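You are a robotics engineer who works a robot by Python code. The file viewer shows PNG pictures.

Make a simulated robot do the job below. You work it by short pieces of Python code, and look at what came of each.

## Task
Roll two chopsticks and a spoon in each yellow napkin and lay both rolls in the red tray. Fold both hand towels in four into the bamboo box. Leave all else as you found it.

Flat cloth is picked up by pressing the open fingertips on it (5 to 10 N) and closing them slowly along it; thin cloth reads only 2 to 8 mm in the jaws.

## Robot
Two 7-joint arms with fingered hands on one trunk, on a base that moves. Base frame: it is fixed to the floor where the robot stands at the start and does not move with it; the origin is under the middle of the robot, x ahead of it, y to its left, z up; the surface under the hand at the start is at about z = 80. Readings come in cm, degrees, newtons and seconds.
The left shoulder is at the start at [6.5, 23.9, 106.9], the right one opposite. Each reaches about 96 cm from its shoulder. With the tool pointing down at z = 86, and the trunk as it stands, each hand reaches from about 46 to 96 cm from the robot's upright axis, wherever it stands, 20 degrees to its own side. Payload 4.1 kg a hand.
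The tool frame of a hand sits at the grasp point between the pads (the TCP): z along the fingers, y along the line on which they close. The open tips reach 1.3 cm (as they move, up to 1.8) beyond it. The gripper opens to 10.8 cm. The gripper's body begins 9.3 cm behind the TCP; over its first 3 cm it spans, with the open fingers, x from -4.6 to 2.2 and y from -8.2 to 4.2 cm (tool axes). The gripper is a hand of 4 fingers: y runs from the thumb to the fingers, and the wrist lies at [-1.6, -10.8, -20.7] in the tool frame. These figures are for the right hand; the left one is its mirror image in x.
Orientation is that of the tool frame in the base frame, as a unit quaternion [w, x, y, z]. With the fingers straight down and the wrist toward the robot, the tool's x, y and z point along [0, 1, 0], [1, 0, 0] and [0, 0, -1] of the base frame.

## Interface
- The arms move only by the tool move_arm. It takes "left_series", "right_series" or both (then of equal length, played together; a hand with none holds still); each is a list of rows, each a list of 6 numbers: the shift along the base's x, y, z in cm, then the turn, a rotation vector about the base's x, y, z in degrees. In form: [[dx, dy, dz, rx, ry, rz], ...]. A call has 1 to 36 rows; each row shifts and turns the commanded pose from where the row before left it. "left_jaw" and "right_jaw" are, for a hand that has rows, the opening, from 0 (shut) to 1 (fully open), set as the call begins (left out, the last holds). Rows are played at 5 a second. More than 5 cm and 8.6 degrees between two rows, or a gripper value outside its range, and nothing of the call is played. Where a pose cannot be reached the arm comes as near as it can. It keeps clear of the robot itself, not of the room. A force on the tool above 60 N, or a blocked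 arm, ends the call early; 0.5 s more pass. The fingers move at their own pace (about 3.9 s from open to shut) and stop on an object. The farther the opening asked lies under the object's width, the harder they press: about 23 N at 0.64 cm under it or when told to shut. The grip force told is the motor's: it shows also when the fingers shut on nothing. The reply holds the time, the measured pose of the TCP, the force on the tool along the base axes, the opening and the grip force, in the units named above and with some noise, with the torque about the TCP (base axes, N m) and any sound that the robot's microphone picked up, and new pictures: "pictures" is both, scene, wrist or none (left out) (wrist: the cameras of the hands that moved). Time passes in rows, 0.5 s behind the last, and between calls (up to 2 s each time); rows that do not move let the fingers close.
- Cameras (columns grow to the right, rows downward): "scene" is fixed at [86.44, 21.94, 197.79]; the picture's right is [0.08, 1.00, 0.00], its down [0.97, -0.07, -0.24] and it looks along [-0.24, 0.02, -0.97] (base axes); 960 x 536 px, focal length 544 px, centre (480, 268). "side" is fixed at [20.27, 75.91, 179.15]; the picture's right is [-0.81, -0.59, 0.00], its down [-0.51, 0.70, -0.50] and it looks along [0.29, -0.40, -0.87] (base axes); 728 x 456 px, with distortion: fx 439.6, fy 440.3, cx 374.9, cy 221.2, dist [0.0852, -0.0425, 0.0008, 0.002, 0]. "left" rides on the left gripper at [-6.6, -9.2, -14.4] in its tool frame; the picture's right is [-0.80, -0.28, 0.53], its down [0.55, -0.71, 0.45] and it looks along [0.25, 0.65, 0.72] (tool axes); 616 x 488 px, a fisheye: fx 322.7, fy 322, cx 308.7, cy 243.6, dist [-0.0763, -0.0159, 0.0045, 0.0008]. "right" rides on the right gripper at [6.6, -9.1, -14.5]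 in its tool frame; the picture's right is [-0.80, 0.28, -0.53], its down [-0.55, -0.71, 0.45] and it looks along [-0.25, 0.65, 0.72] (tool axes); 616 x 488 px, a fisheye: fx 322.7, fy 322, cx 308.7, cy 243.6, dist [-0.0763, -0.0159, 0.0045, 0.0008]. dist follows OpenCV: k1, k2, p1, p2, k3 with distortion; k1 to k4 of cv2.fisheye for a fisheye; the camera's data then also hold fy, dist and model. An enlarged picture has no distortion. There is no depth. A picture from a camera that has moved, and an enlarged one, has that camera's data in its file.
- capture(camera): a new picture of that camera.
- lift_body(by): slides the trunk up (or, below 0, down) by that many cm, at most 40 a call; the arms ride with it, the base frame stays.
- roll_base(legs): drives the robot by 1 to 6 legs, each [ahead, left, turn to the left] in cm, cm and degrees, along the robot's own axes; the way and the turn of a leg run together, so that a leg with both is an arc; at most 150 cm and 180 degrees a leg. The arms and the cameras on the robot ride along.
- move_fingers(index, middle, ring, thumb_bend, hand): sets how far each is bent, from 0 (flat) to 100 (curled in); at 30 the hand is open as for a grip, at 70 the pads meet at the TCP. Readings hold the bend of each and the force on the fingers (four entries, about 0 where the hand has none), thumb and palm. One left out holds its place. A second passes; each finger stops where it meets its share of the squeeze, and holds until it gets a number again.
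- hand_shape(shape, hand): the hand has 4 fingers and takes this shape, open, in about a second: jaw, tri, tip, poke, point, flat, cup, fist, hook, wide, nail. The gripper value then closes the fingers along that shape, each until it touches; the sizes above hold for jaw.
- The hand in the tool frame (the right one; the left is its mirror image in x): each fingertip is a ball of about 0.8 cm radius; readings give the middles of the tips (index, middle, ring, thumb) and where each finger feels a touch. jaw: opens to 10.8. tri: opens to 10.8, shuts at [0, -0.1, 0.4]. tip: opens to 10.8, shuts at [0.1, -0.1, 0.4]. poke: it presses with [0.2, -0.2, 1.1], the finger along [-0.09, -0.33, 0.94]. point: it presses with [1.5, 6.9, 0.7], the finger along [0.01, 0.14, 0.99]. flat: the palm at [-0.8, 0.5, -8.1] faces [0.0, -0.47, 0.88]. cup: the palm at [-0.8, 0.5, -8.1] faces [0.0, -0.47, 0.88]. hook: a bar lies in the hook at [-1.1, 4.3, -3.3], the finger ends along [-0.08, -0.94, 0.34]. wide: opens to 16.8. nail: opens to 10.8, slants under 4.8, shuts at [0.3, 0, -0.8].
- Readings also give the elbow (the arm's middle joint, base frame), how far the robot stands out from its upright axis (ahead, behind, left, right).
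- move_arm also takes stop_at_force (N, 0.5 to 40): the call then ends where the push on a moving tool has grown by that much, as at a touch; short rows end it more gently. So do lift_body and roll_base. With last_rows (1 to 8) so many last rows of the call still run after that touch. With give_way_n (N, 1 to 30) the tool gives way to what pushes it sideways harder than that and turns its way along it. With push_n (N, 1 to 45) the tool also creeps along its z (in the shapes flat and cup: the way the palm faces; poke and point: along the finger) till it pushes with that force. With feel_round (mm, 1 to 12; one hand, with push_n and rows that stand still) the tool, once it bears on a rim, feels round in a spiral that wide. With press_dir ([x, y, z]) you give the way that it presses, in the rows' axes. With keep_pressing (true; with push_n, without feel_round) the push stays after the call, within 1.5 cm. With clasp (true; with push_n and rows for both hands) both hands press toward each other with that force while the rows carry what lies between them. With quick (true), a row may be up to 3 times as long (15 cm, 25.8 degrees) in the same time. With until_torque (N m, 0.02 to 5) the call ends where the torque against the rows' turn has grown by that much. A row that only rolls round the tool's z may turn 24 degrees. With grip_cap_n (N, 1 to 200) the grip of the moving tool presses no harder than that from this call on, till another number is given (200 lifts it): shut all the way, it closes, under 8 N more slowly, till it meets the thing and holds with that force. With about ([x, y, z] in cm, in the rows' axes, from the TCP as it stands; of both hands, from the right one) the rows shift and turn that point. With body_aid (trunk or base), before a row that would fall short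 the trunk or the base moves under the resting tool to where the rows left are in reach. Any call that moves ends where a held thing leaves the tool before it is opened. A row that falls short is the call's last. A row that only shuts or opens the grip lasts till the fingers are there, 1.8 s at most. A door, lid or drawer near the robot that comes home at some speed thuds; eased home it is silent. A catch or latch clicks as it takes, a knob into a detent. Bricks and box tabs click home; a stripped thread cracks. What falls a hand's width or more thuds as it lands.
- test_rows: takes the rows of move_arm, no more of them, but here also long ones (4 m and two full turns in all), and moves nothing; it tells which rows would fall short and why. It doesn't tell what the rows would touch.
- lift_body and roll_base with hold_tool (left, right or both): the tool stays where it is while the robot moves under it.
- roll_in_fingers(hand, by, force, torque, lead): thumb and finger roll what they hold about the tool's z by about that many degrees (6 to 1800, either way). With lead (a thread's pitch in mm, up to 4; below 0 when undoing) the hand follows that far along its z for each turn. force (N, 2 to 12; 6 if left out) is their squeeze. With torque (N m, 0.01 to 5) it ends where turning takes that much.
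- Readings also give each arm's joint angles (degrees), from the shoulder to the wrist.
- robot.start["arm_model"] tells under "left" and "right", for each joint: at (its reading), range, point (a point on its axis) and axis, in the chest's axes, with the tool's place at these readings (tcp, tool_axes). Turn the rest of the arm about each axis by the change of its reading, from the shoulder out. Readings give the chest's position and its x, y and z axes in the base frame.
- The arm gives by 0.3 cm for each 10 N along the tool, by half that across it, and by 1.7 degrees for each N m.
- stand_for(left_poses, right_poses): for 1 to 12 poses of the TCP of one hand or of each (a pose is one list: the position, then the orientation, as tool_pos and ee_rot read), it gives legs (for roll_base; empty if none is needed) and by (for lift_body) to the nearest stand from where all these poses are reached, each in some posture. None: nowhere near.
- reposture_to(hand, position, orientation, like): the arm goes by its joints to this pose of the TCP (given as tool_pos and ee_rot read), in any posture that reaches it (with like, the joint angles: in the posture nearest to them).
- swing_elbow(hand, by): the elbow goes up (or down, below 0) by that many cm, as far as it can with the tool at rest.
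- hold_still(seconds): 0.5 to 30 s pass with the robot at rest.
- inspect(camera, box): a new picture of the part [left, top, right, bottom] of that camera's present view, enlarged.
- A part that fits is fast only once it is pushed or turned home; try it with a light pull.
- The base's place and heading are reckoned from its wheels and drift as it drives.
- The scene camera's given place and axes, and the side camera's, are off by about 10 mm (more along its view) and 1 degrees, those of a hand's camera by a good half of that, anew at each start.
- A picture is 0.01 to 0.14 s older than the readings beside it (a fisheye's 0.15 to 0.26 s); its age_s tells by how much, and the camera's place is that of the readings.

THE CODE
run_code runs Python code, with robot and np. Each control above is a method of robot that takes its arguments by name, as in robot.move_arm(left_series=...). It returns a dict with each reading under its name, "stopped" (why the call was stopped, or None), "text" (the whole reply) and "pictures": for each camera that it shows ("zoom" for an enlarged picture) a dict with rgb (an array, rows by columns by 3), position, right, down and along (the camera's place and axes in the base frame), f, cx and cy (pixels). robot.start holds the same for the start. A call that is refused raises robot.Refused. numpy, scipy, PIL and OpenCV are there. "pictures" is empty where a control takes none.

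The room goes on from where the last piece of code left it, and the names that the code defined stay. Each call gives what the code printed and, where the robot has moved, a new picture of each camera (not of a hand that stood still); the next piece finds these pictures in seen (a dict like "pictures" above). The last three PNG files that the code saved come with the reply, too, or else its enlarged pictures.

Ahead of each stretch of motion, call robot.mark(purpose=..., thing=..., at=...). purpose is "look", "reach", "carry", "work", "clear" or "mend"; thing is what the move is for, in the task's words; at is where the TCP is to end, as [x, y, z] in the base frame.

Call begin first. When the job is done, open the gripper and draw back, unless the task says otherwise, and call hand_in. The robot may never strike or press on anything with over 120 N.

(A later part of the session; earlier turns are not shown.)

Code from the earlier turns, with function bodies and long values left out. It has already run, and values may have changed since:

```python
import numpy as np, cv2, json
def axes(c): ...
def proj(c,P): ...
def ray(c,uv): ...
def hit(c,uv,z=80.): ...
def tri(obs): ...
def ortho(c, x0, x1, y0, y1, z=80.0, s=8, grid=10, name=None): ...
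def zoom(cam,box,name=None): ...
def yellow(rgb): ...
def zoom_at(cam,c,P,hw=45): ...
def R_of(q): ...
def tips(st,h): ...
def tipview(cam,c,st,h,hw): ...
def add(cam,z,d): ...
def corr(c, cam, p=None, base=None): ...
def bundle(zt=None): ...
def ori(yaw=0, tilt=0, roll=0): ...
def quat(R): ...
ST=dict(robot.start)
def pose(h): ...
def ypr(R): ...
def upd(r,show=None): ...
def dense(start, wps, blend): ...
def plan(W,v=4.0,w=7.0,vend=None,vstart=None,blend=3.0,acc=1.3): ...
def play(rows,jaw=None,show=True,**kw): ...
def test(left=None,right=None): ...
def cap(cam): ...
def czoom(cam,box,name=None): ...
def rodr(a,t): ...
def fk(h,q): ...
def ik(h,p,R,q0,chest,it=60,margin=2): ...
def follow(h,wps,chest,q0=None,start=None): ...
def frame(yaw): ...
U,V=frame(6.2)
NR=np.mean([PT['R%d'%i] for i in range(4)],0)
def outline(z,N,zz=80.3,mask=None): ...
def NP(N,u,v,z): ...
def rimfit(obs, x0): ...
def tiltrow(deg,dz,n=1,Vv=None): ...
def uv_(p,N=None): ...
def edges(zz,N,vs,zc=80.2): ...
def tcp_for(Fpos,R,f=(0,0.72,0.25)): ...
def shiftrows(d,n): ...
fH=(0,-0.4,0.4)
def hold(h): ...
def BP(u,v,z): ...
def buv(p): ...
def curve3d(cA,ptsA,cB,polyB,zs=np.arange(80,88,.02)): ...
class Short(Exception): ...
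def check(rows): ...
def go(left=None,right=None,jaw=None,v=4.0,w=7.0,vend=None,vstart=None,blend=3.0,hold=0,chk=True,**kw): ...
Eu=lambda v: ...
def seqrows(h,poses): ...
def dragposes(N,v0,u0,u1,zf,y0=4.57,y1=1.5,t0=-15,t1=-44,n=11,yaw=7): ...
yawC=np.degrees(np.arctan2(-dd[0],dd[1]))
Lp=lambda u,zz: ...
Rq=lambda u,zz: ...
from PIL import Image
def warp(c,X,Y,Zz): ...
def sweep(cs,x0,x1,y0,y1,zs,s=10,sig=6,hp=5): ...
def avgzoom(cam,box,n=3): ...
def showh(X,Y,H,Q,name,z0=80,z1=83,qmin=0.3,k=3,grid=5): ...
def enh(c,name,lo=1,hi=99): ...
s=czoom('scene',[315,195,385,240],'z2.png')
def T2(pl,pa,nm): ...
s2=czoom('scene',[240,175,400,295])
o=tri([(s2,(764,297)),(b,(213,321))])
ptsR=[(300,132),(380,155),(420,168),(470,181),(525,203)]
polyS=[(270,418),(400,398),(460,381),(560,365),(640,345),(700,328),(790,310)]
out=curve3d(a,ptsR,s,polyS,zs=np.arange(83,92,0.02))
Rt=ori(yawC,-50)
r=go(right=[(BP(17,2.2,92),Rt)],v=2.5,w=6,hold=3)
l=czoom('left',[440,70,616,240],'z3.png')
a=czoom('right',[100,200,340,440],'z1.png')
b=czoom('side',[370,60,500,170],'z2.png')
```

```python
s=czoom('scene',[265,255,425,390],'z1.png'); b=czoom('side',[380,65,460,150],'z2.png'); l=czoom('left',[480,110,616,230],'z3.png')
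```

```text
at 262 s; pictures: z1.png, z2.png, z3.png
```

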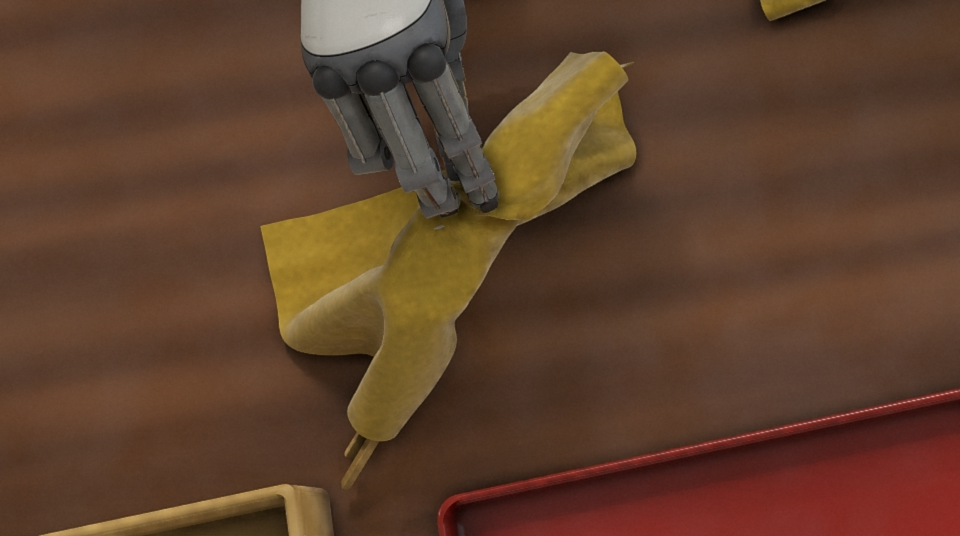

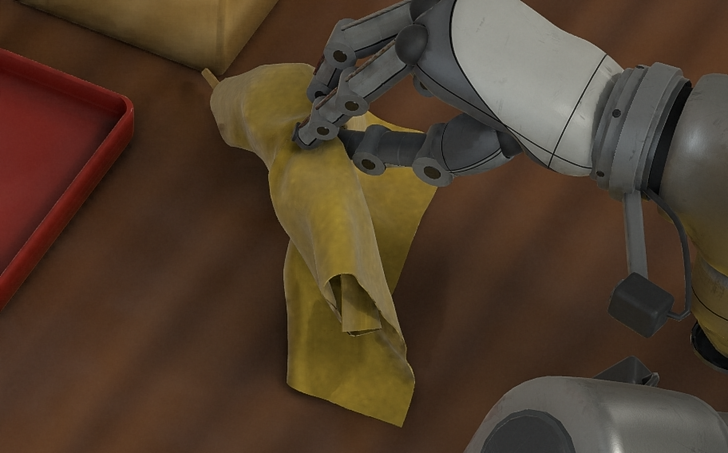

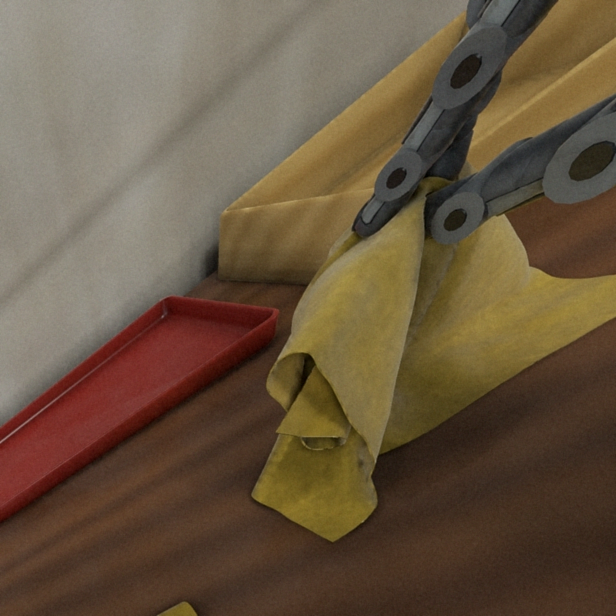

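```python
def T3(obs,nm):
    P,err=tri(obs); print(nm,np.round(P,2),err); return P
ct=T3([(s,(346,488)),(b,(205,70))],'chopstick tip')
T3([(s,(362,445)),(b,(216,84))],'chopstick exit?')
ic=T3([(s,(633,63)),(b,(343,331)),(l,(275,434))],'inner corner left')
fc=T3([(b,(402,426)),(l,(332,541))],'flap corner left')
T3([(b,(287,383)),(l,(251,495)),(s,(635,160))],'flap bend left')
T3([(b,(340,275)),(l,(298,353)),(s,(625,75))],'far fold left top')
T3([(b,(340,336)),(l,(318,450))],'inner loop bottom')
print('flap corner right',hit(s,(261,226),80.2),'bend right',hit(s,(283,335),80.6))
print(tips(ST,'right'), hold('right'))
print('box corner',hit(s,(330,500),80.0),'tray corner',hit(s,(442,500),82))
```

```text
chopstick tip [ 79.52 -13.1   81.82] [0.09, 0.09]
chopstick exit? [ 77.58 -11.74  82.93] [0.13, 0.13]
inner corner left [59.3   3.98 88.42] [0.09, 0.07, 0.03]
flap corner left [56.5   1.35 80.6 ] [0.08, 0.08]
flap bend left [62.96  2.61 80.68] [0.04, 0.08, 0.06]
far fold left top [60.28  3.53 91.41] [0.27, 0.46, 0.69]
inner loop bottom [61.31  0.26 83.67] [0.23, 0.23]
flap corner right [[ 64.93 -18.09  80.2 ]] bend right [[ 71.08 -16.75  80.6 ]]
[[66.50907474 -3.2785941  92.02709202]
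 [66.50742289 -5.14391716 91.87921654]
 [60.88979672 -7.80648881 96.15805849]
 [65.45896755 -4.28369162 90.84073041]] [66.19973637 -4.2218319  91.44656449]
box corner [[ 80.04 -14.44  80.  ]] tray corner [[80.62 -7.93 82.  ]]
at 262 s; pictures: none, as the robot has not moved
```

```python
P0=hold('right'); u30=np.array([np.cos(np.radians(28)),np.sin(np.radians(28)),0])
def tc(P,R): return tcp_for(np.array(P,float),R,fH)
Ra=ori(22,-22)
Pa=P0-6.5*u30+[0,0,-0.6]
robot.mark(purpose='mend',thing='napkin roll 2: lay it down on its flap after the cutlery slipped from the pinch',at=[55.0,-10.5,84.5])
r=go(right=[(tc(Pa,Ra),Ra)],v=1.2,w=5,hold=1)
s=czoom('scene',[250,225,410,360],'z1.png'); b=czoom('side',[395,70,485,160],'z2.png'); l=czoom('left',[480,110,616,250],'z3.png')
```

```text
t 264.4 right [60.65, -7.22, 91.41] ypr [ 21.9 -22.1  -0.2] F [-2.1, -0.5, -0.2] w 0.0 g 10.0 ff [0.0, 0.0, 0.0, 0.1, 0.0, 0.0]
at 266 s; pictures: scene, right, side, z1.png, z2.png, z3.png
```

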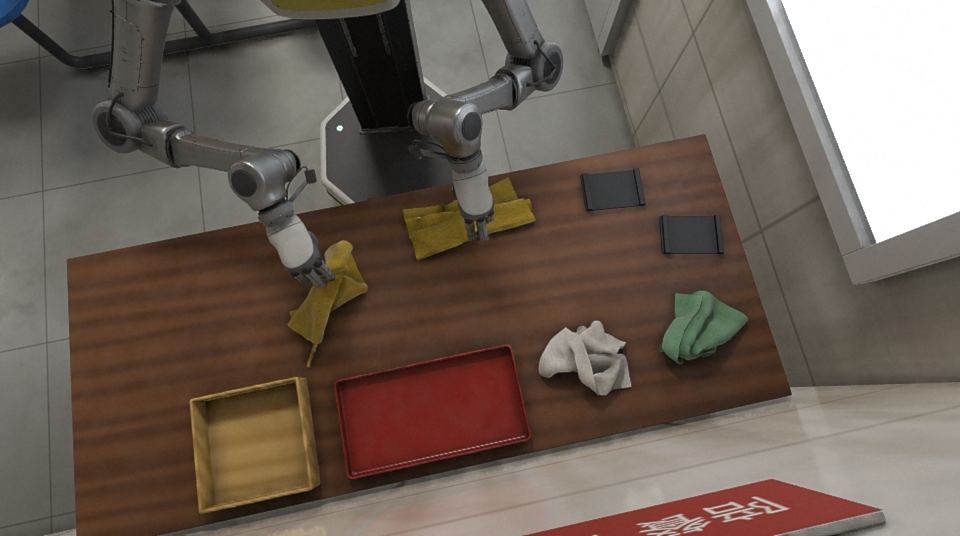

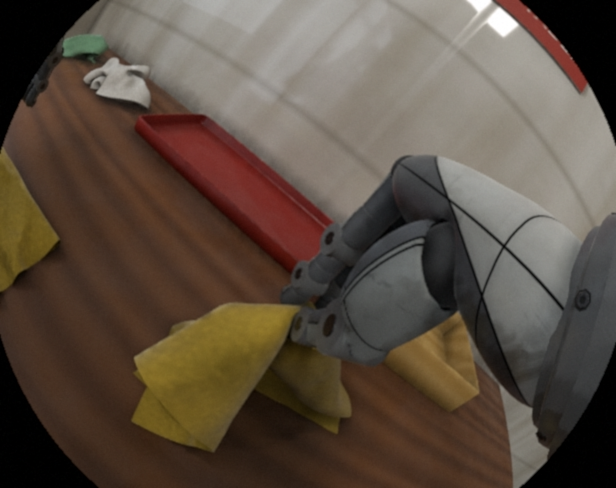

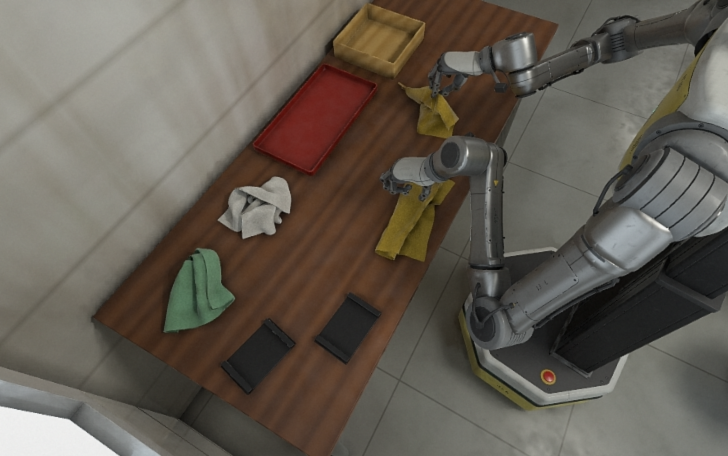

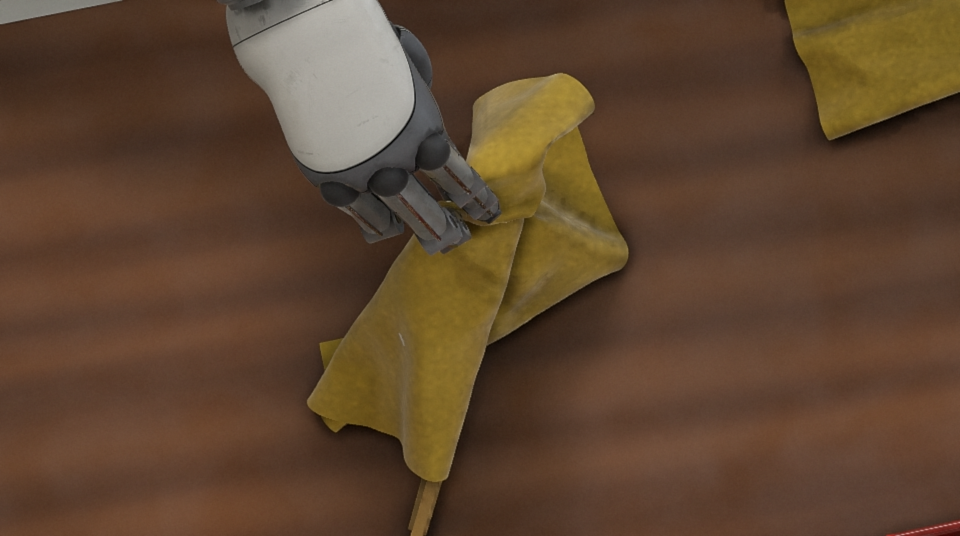

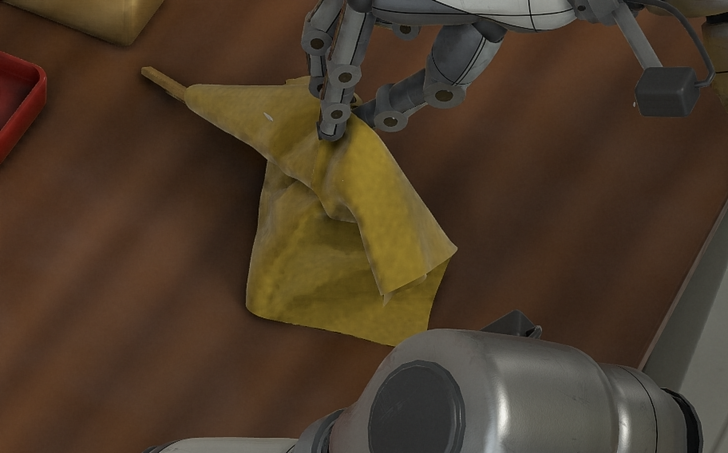

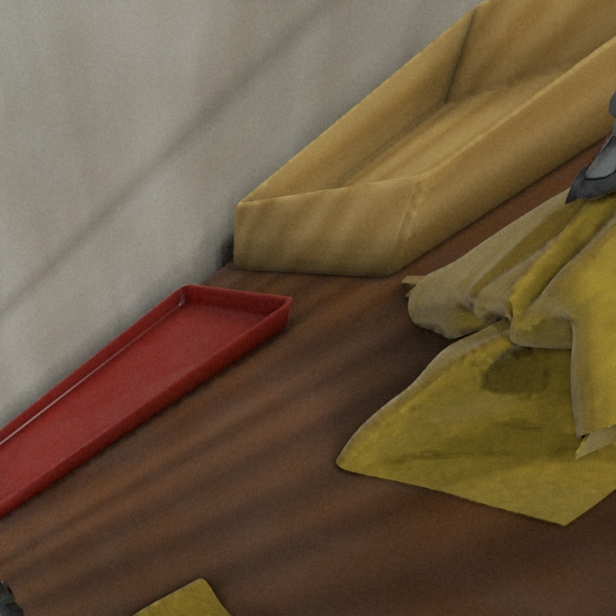

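```python
s=czoom('scene',[270,235,400,375],'z1.png'); a=czoom('right',[120,270,370,470],'z2.png'); l=czoom('left',[550,150,616,240],'z3.png'); b=czoom('side',[395,70,485,160])
```

```text
at 266 s; pictures: z1.png, z2.png, z3.png
```

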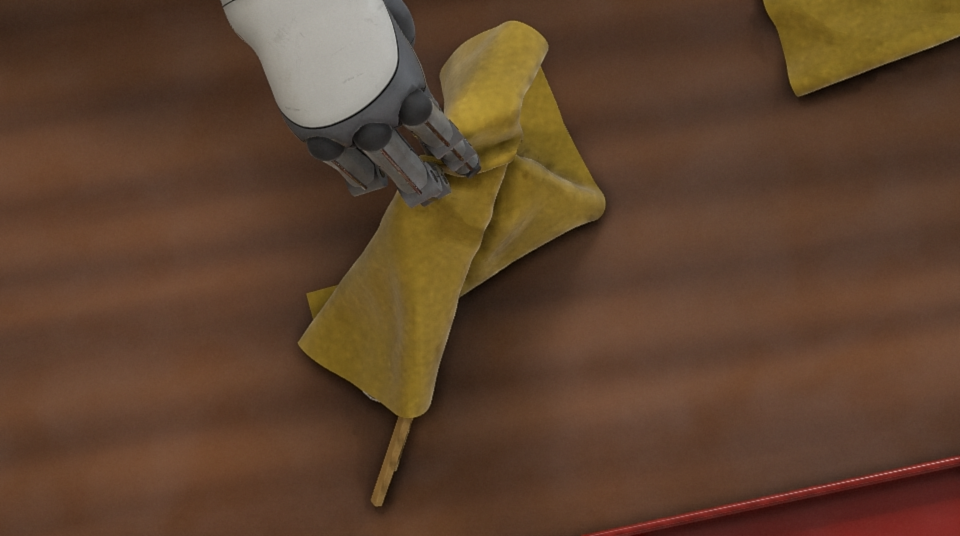

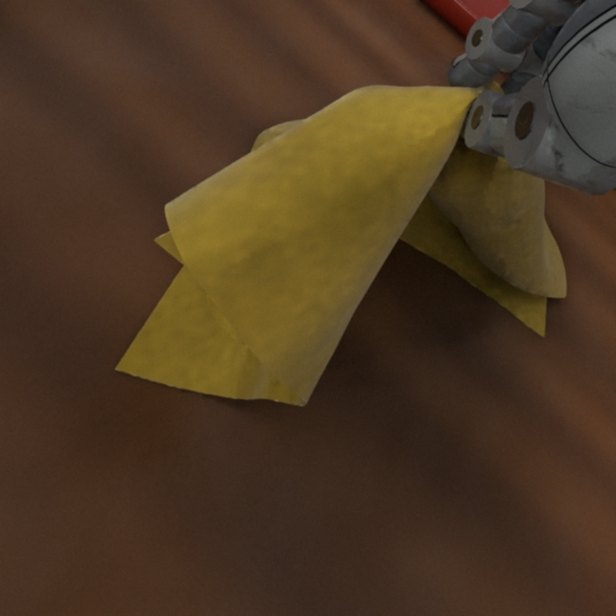

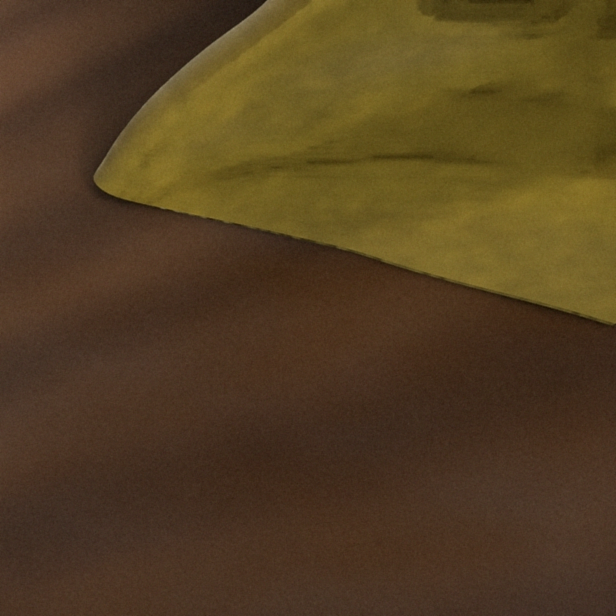

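```python
ct=T3([(s,(377,503)),(b,(143,70))],'chopstick tip')
P0=hold('right'); d0=P0[:2]-ct[:2]; rad=np.linalg.norm(d0); a0=np.degrees(np.arctan2(-d0[0],d0[1])); print(P0,rad,a0)
def arcP(ang,rr,z): return np.array([ct[0]-rr*np.sin(np.radians(ang)),ct[1]+rr*np.cos(np.radians(ang)),z])
W=[]
for ang,rr,z,yw,tl in [(58,rad-0.3,90.6,26,-14),(46,rad-0.4,88.8,29,-7),(36,rad-0.3,86.4,30,-2),(30,rad-0.2,84.4,30,0)]:
    Rr=ori(yw,tl); W.append((tc(arcP(ang,rr,z),Rr),Rr))
print([np.round(w[0],1) for w in W])
robot.mark(purpose='mend',thing='napkin roll 2: set it down',at=[float(x) for x in W[-1][0]])
r=go(right=W,v=1.3,w=5,hold=1)
s=czoom('scene',[275,245,425,385],'z1.png'); a=czoom('right',[100,230,350,470],'z2.png'); b=czoom('side',[370,70,470,170],'z3.png')
```

```text
chopstick tip [ 77.26 -13.84  80.37] [0.35, 0.35]
[60.44653509 -7.30332504 90.88879086] 18.03942133033745 68.7551032167978
[array([62.5, -4.3, 91.1]), array([64.9, -1.4, 89.2]), array([67.2,  0.7, 86.8]), array([68.7,  1.8, 84.8])]
t 269.1 right [68.72, 1.81, 84.8] ypr [29.8  0.2  0.1] F [-0.8, -0.5, 2.3] w 0.0 g 10.0 ff [0.0, 0.1, 0.0, 0.1, 0.1, 0.1]
at 269 s; pictures: scene, right, side, z1.png, z2.png, z3.png
```

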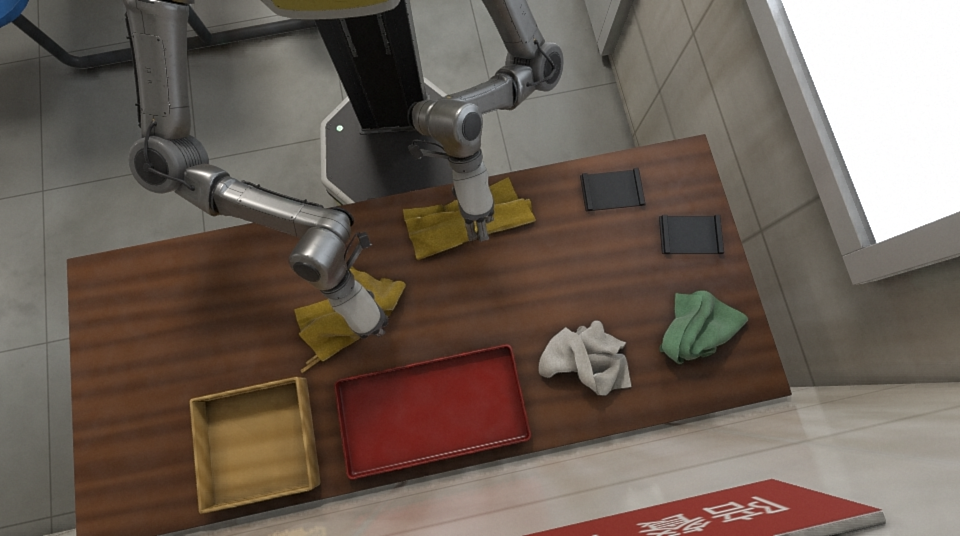

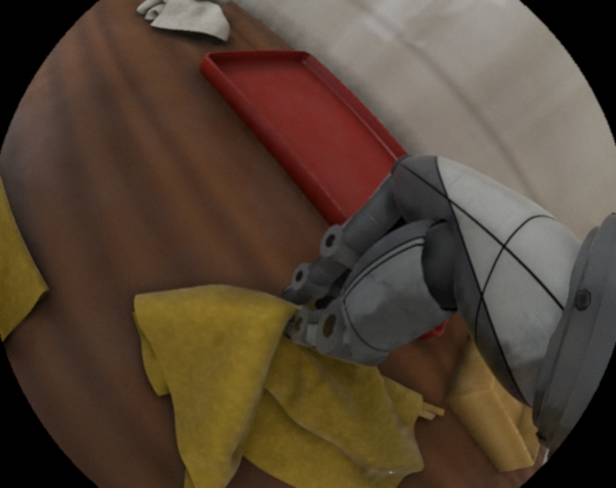

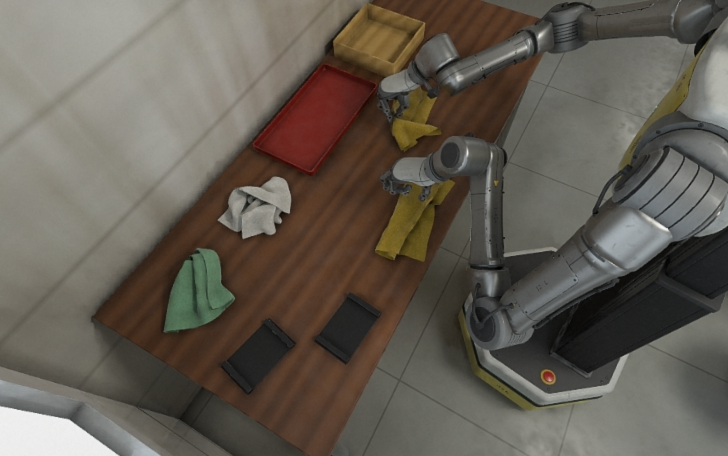

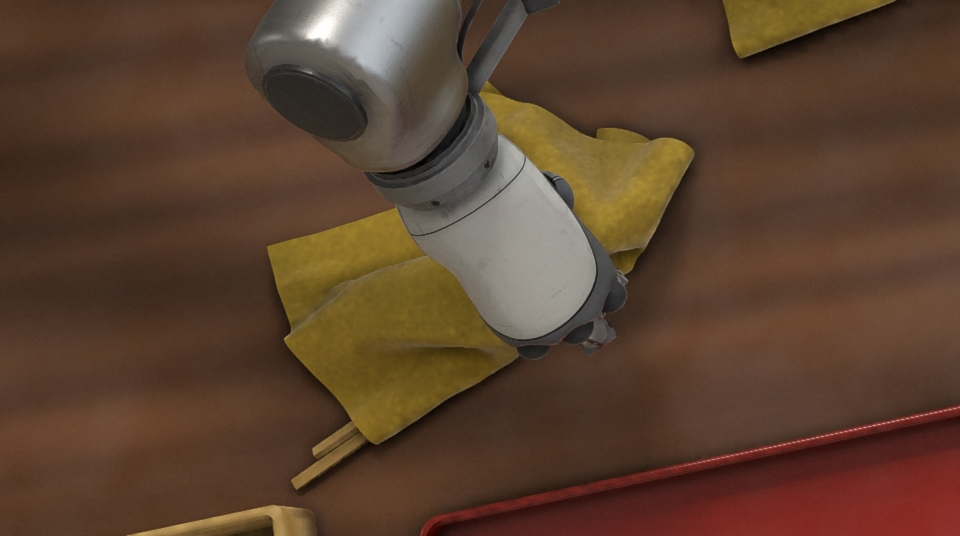

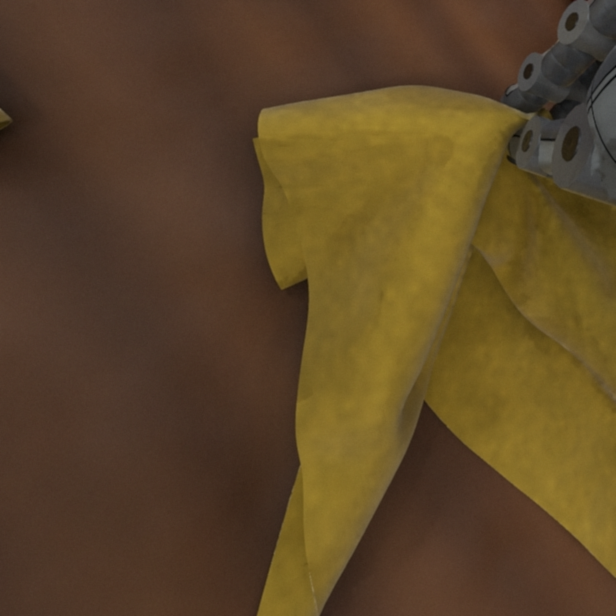

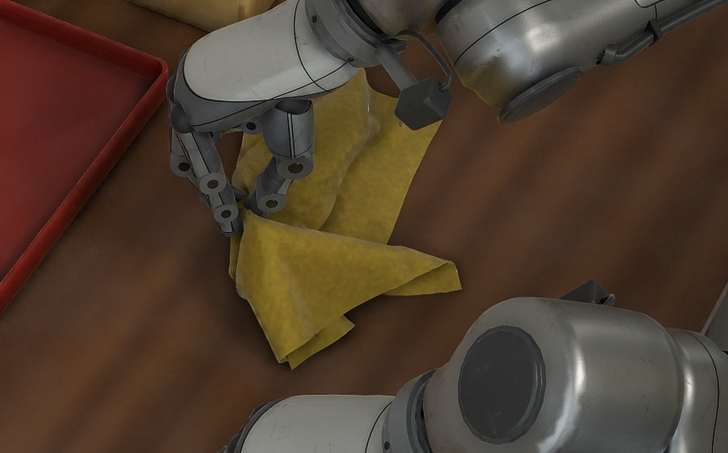

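```python
p,R=pose('right')
robot.mark(purpose='clear',thing='napkin roll 2',at=[70.0,-17.0,91.0])
r=go(right=[(p+[0,0,-1.3],R)],v=1.0,show=False)
r=play({'right':[[0,0,0,0,0,0]]*3+[[0,0,0.5,0,0,0]]*2},jaw=0.3)
robot.mark(purpose='mend',thing='chopsticks of roll 2: reach their ends',at=[70.0,-18.0,91.0])
r=go(right=[(p+[0.3,-1.5,4.5],ori(28,0)),(np.array([70.0,-18.5,91]),ori(7,-3))],v=3.5)
s=czoom('scene',[285,250,435,390],'z1.png'); a=czoom('right',[30,170,290,420],'z2.png'); b=czoom('side',[370,70,470,170],'z3.png')
```

```text
t 273.2 right [68.71, 1.8, 84.53] ypr [29.7  0.1  0.1] F [-0.6, 0.9, 2.2] w 3.25 g 0.0 ff [0.0, 0.0, 0.1, 0.1, 0.1, 0.0]
t 275.9 right [70.03, -18.5, 90.96] ypr [ 7.1 -2.8  0.2] F [-2.1, 0.0, 1.1] w 3.25 g 0.1 ff [0.0, 0.0, 0.0, 0.0, 0.0, 0.0]
at 276 s; pictures: scene, right, side, z1.png, z2.png, z3.png
```

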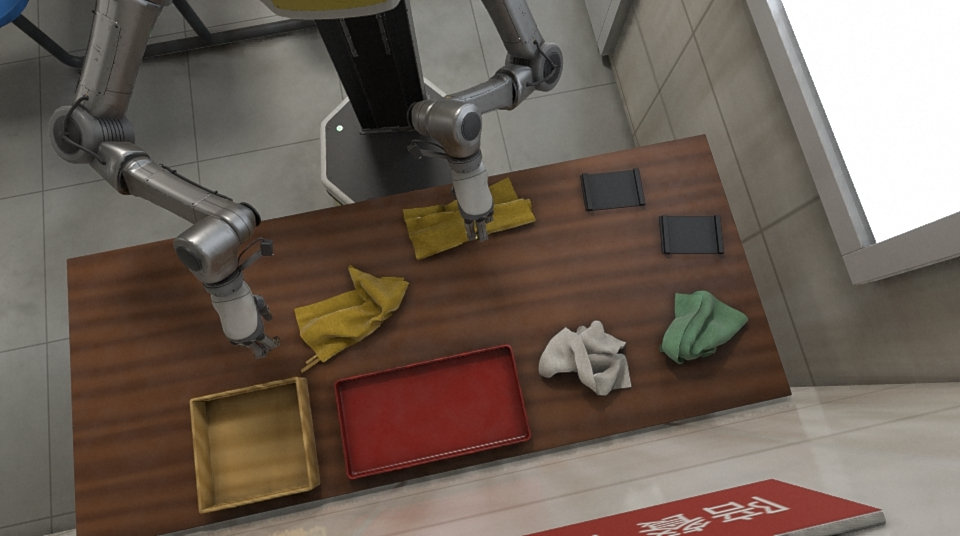

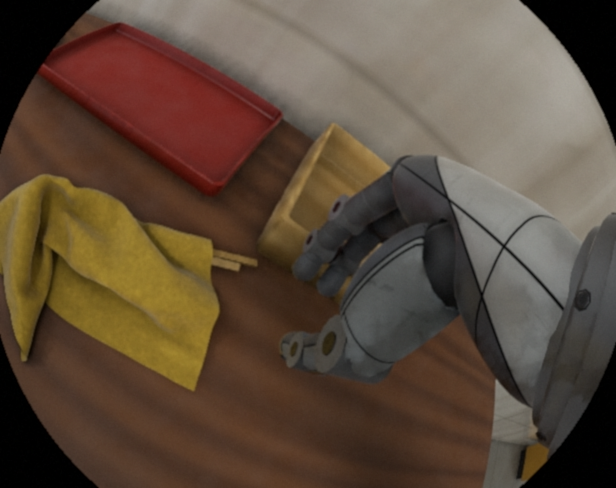

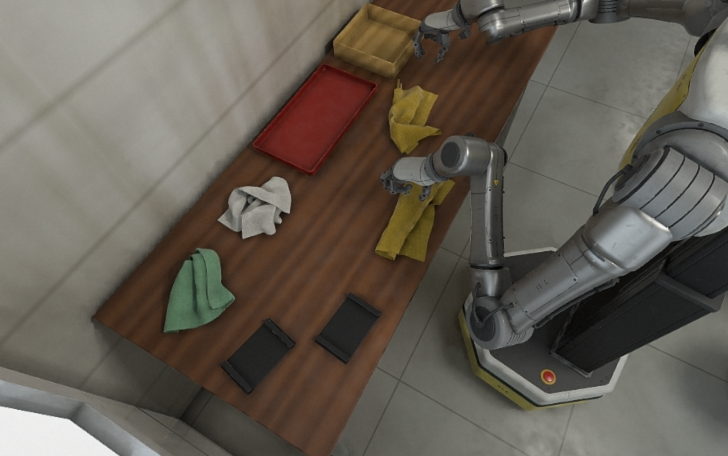

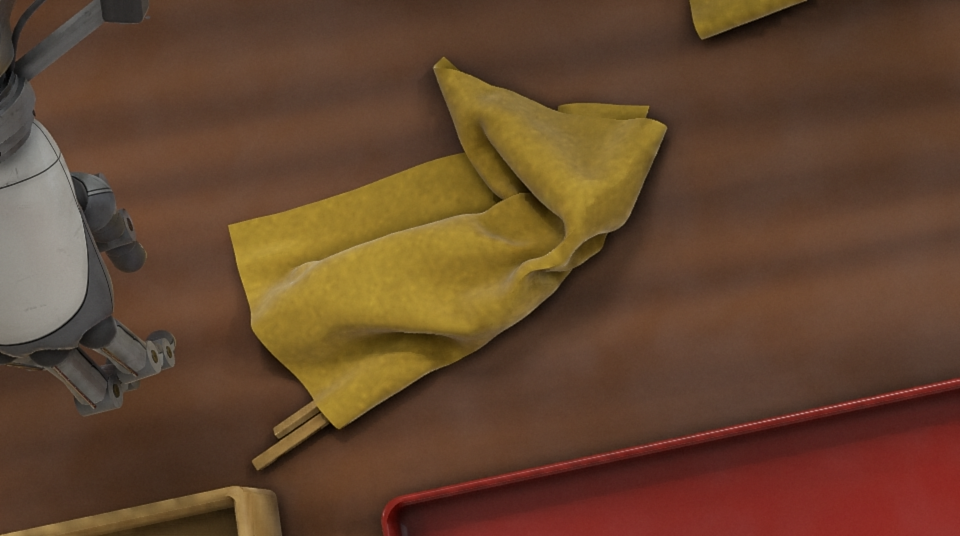

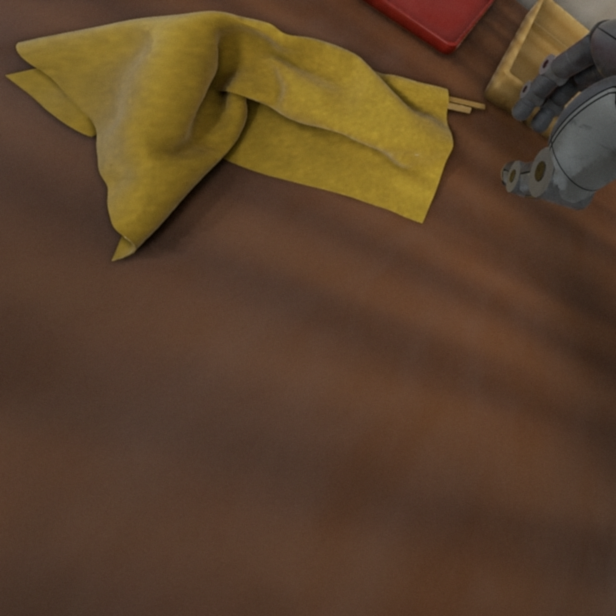

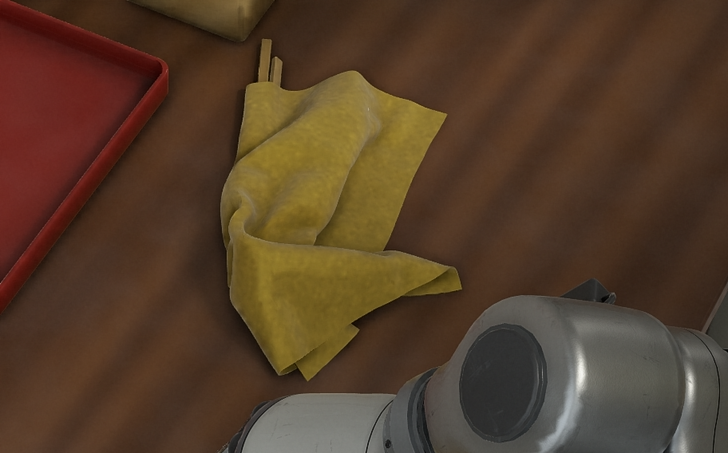

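```python
s=avgzoom('scene',[285,250,435,390]); b=avgzoom('side',[370,70,470,170]); a=avgzoom('right',[120,190,280,350])
X,Y,H,Q=sweep([s,b],52,80,-22,14,np.arange(79.7,85.3,0.06),sig=4)
showh(X,Y,H,Q,'h1.png',z1=85,k=3)
Image.fromarray(a['rgb'].astype(np.uint8)).save('z2.png')
o=dict(s); o['rgb']=s['rgb'].astype(np.uint8); ortho(o,52,80,-22,14,z=81.5,s=30,grid=5,name='o1.png')
```

```text
at 276 s; pictures: h1.png, z2.png, o1.png
```

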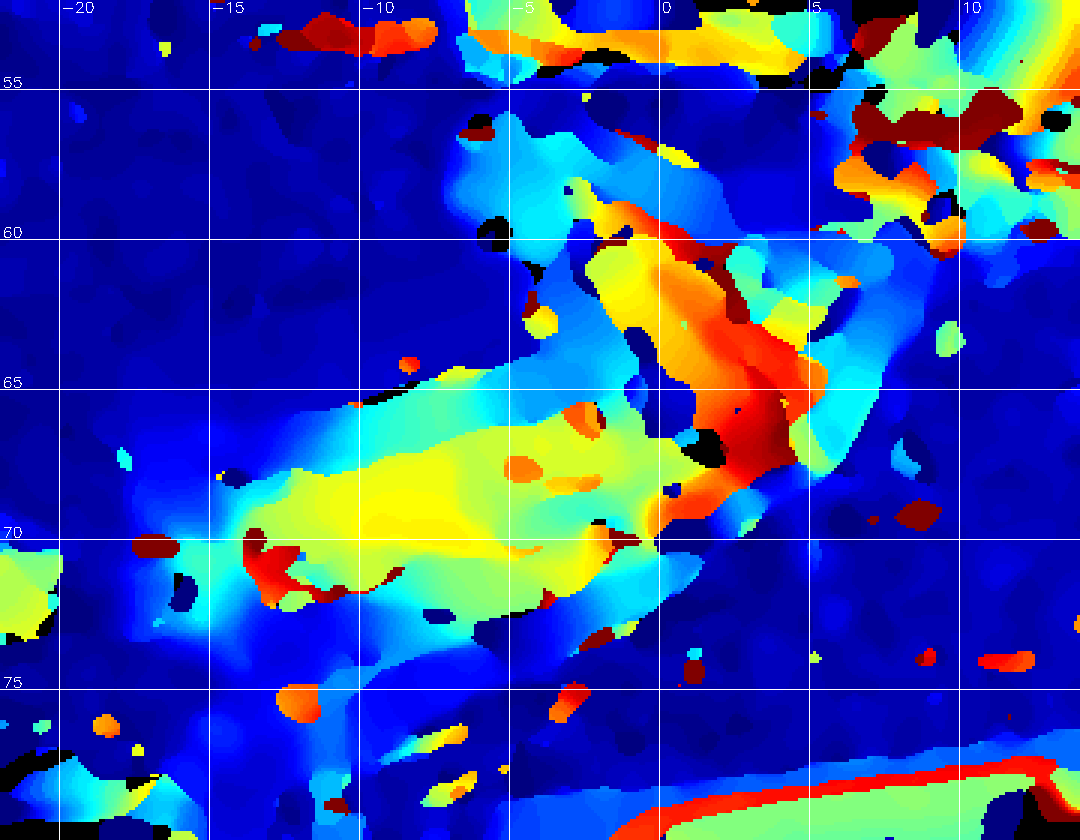

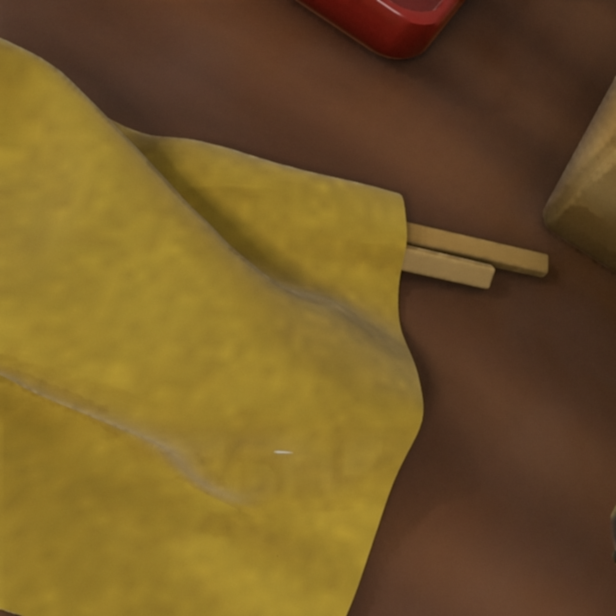

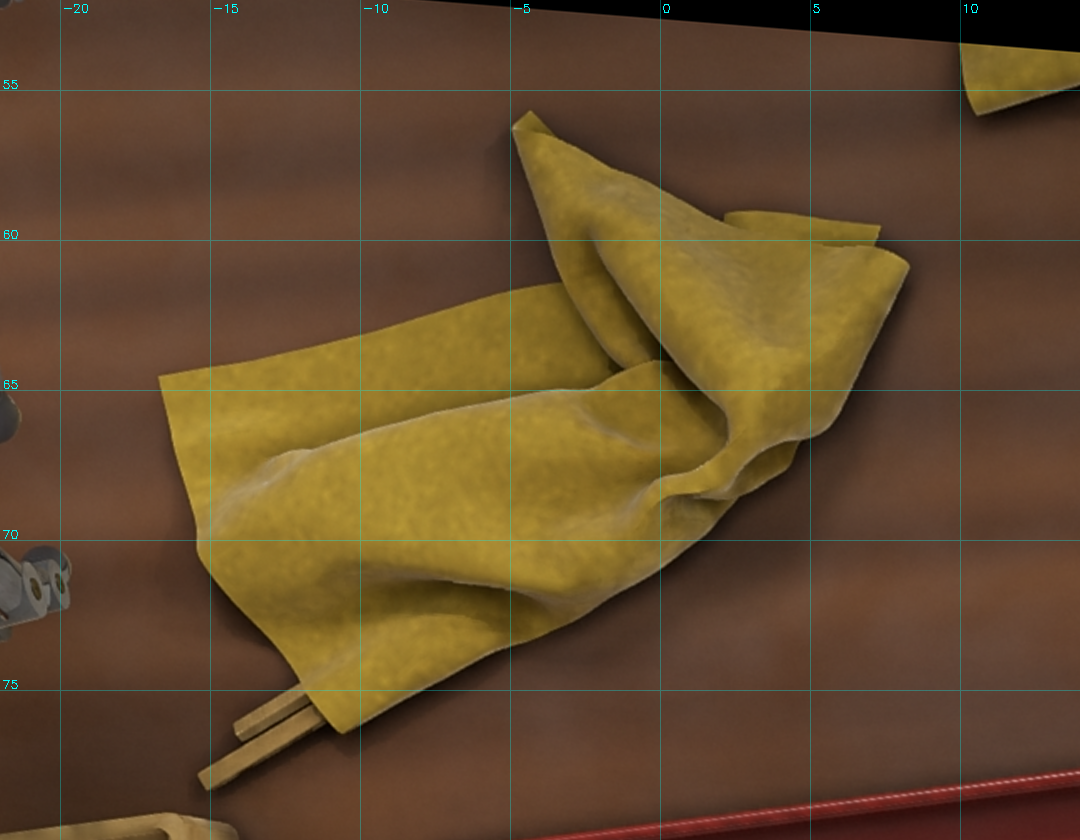

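```python
Rd=ori(27,-5.5)
uy=np.array([np.cos(np.radians(27)),np.sin(np.radians(27)),0])
Fp=np.array([74.2,-9.3,81.95])
pt=tcp_for(Fp,Rd,(0,5.1,0.42))
robot.mark(purpose='mend',thing='napkin 2: slide it toward me to open and roll it anew',at=[52.9,-26.0,81.8])
r=go(right=[(pt+[0,-0.3,3.2],Rd),(pt+[0,0,1.0],Rd)],jaw=0.8,v=2.2)
print(np.round(tips(ST,'right'),2))
r=go(right=[(pt+[0,0,-0.4],Rd)],v=0.6,stop_at_force=6)
print(r['stopped'],np.round(tips(ST,'right'),2),r.get('right_touch'))
a=czoom('right',[170,200,400,430],'z2.png')
```

```text
t 277.6 right [69.6, -11.58, 82.84] ypr [26.7 -5.7 -0. ] F [0.3, -0.8, 1.1] w 8.9 g 0.1 ff [0.1, 0.0, 0.0, 0.0, 0.0, 0.1]
[[ 73.73  -8.54  82.83]
 [ 74.54 -10.07  82.88]
 [ 69.61 -14.66  88.74]
 [ 65.33 -14.28  82.03]]
STOPPED: stopped in row 3 (right hand): the force on the tool changed by as much as was asked; the commanded pose now lies on the row's line, as far along as the tool got
t 279.0 right [69.63, -11.65, 81.77] ypr [27.3 -5.4 -0.1] F [-2.1, -1.6, 2.6] w 7.86 g 9.6 ff [0.0, 0.1, 0.0, 0.1, 0.0, 0.0]
stopped in row 3 (right hand): the force on the tool changed by as much as was asked; the commanded pose now lies on the row's line, as far along as the tool got [[ 73.24  -8.82  81.61]
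 [ 73.87 -10.52  81.86]
 [ 69.57 -14.68  87.89]
 [ 66.38 -13.74  80.98]] None
at 280 s; pictures: scene, right, side, z2.png
```

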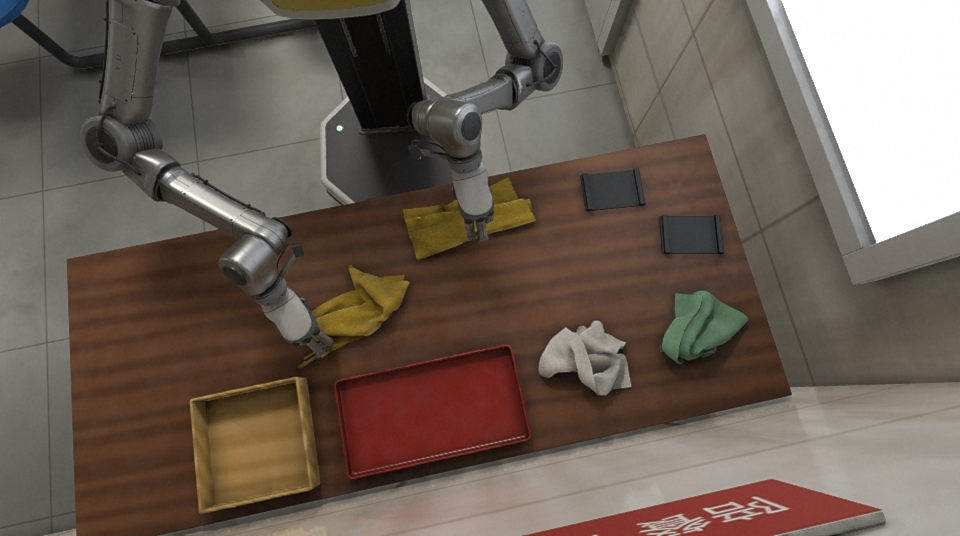

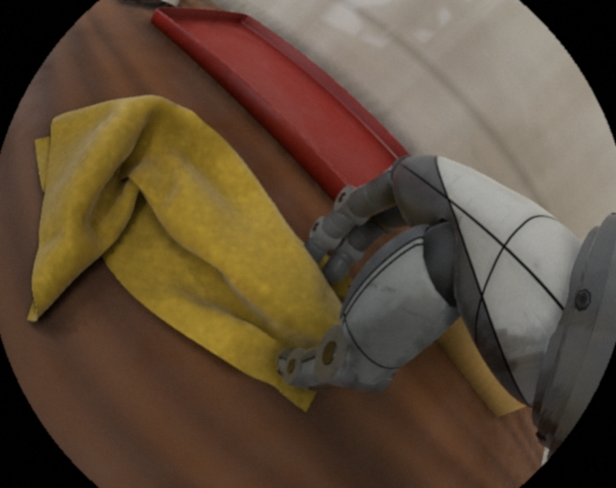

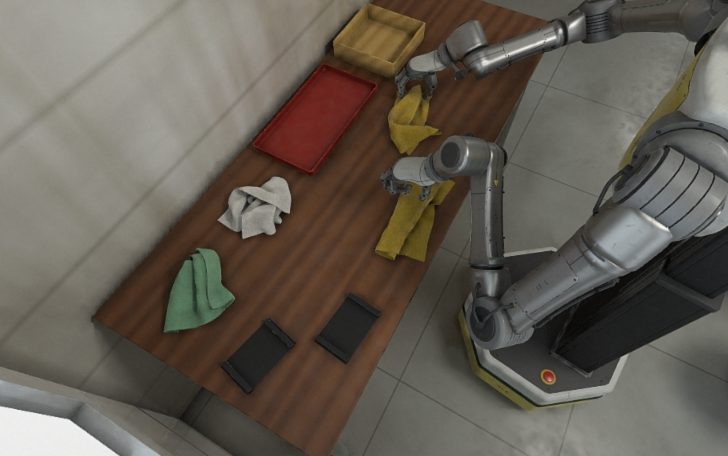

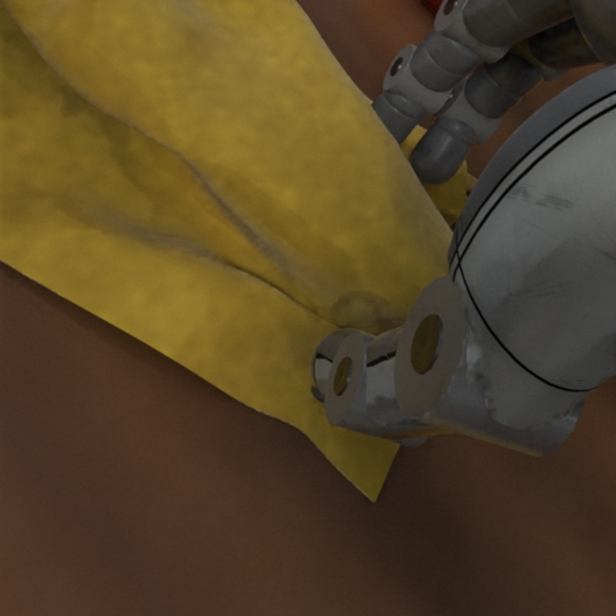

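```python
p,R=pose('right')
W=[(np.array([62.0,-14.0,p[2]]),ori(20,-5.4)),(np.array([55.5,-19.0,p[2]]),ori(11,-5.4)),(np.array([53.2,-26.0,p[2]]),ori(7,-5.4))]
r=go(right=W,v=1.5,w=4,push_n=6,press_dir=[0,0,-1])
print(np.round(tips(ST,'right'),2))
s=czoom('scene',[215,180,395,340],'z1.png'); a=czoom('right',[60,170,330,430],'z2.png'); b=czoom('side',[420,40,540,150],'z3.png')
```

```text
t 283.5 right [53.24, -25.94, 81.56] ypr [ 7.  -5.5  0.4] F [-2.1, 1.2, 7.5] w 4.26 g 1.1 ff [0.0, 0.0, 0.0, 0.0, 1.5, 0.0]
[[ 56.02 -24.67  81.36]
 [ 56.14 -26.65  81.47]
 [ 52.31 -28.87  87.43]
 [ 50.56 -26.51  80.93]]
at 284 s; pictures: scene, right, side, z1.png, z2.png, z3.png
```

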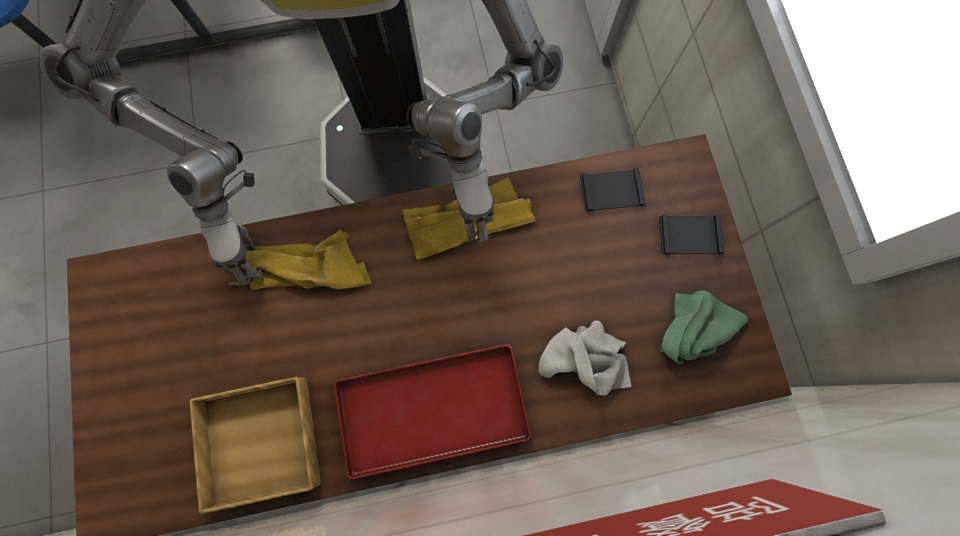

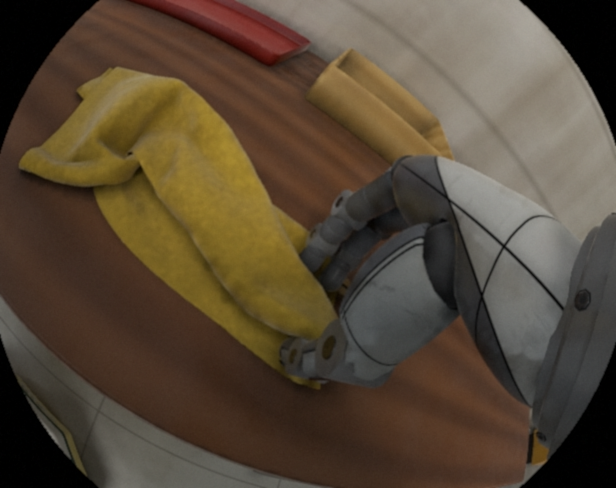

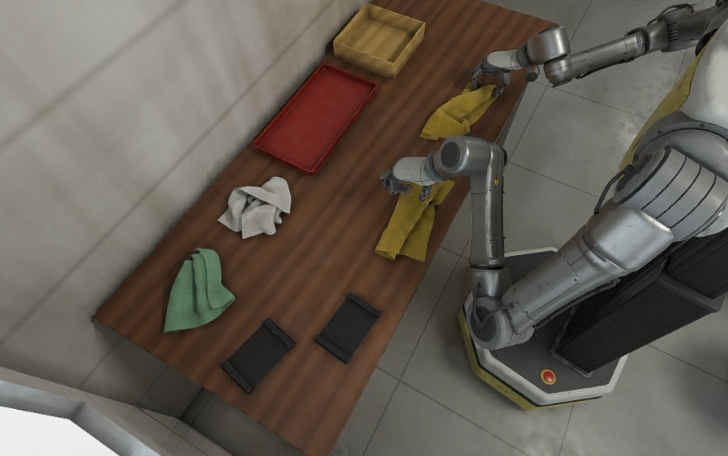

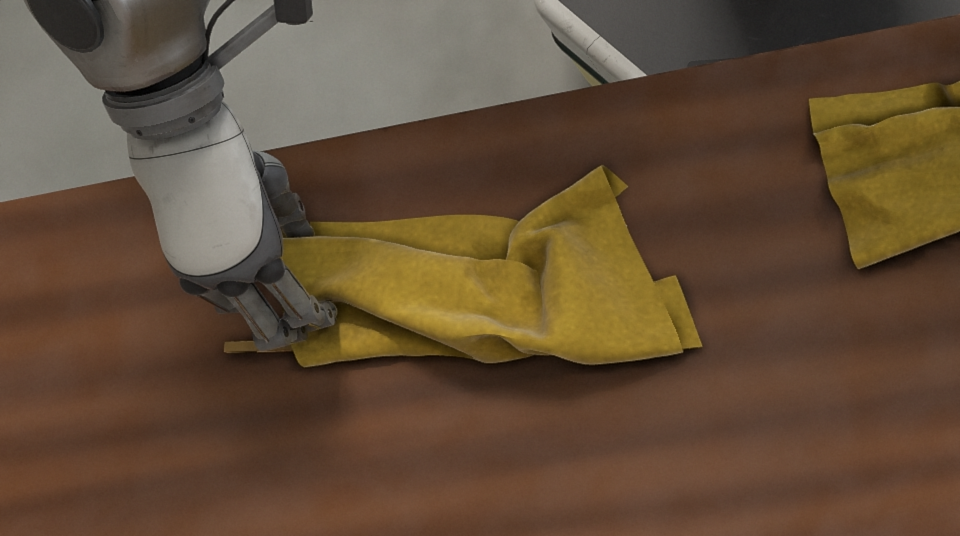

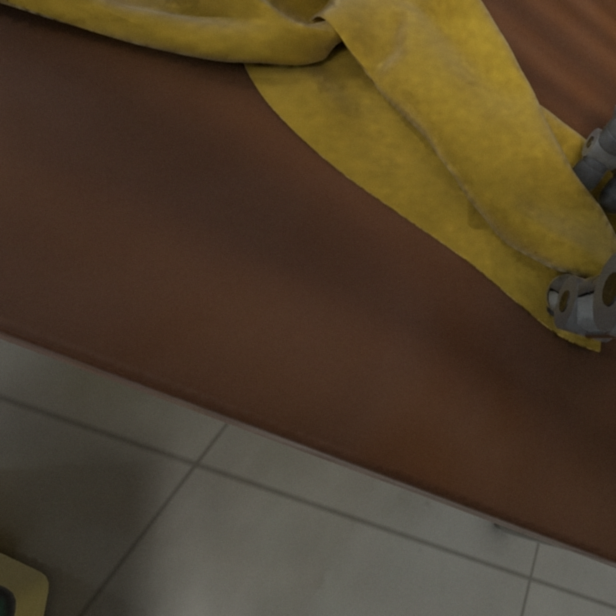

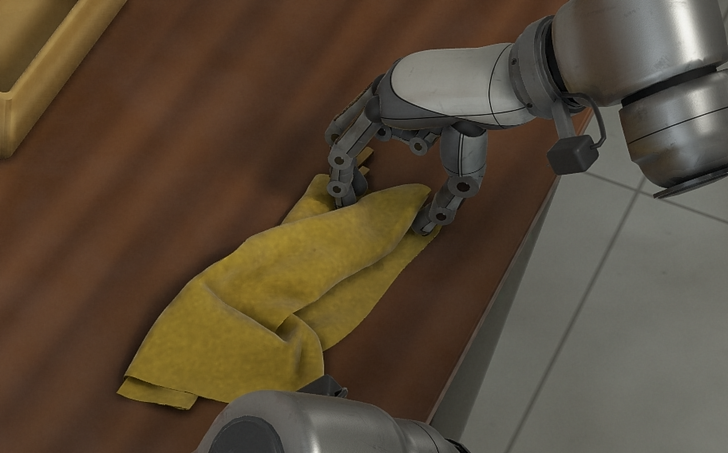

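```python
print(NR,U,V)
s=czoom('scene',[215,180,395,340]); ortho(s,40,64,-34,6,z=80.4,s=24,grid=5,name='o1.png')
```

```text
[58.38  -8.01  80.315] [0.99415096 0.10799936 0.        ] [-0.10799936  0.99415096  0.        ]
at 284 s; pictures: o1.png
```

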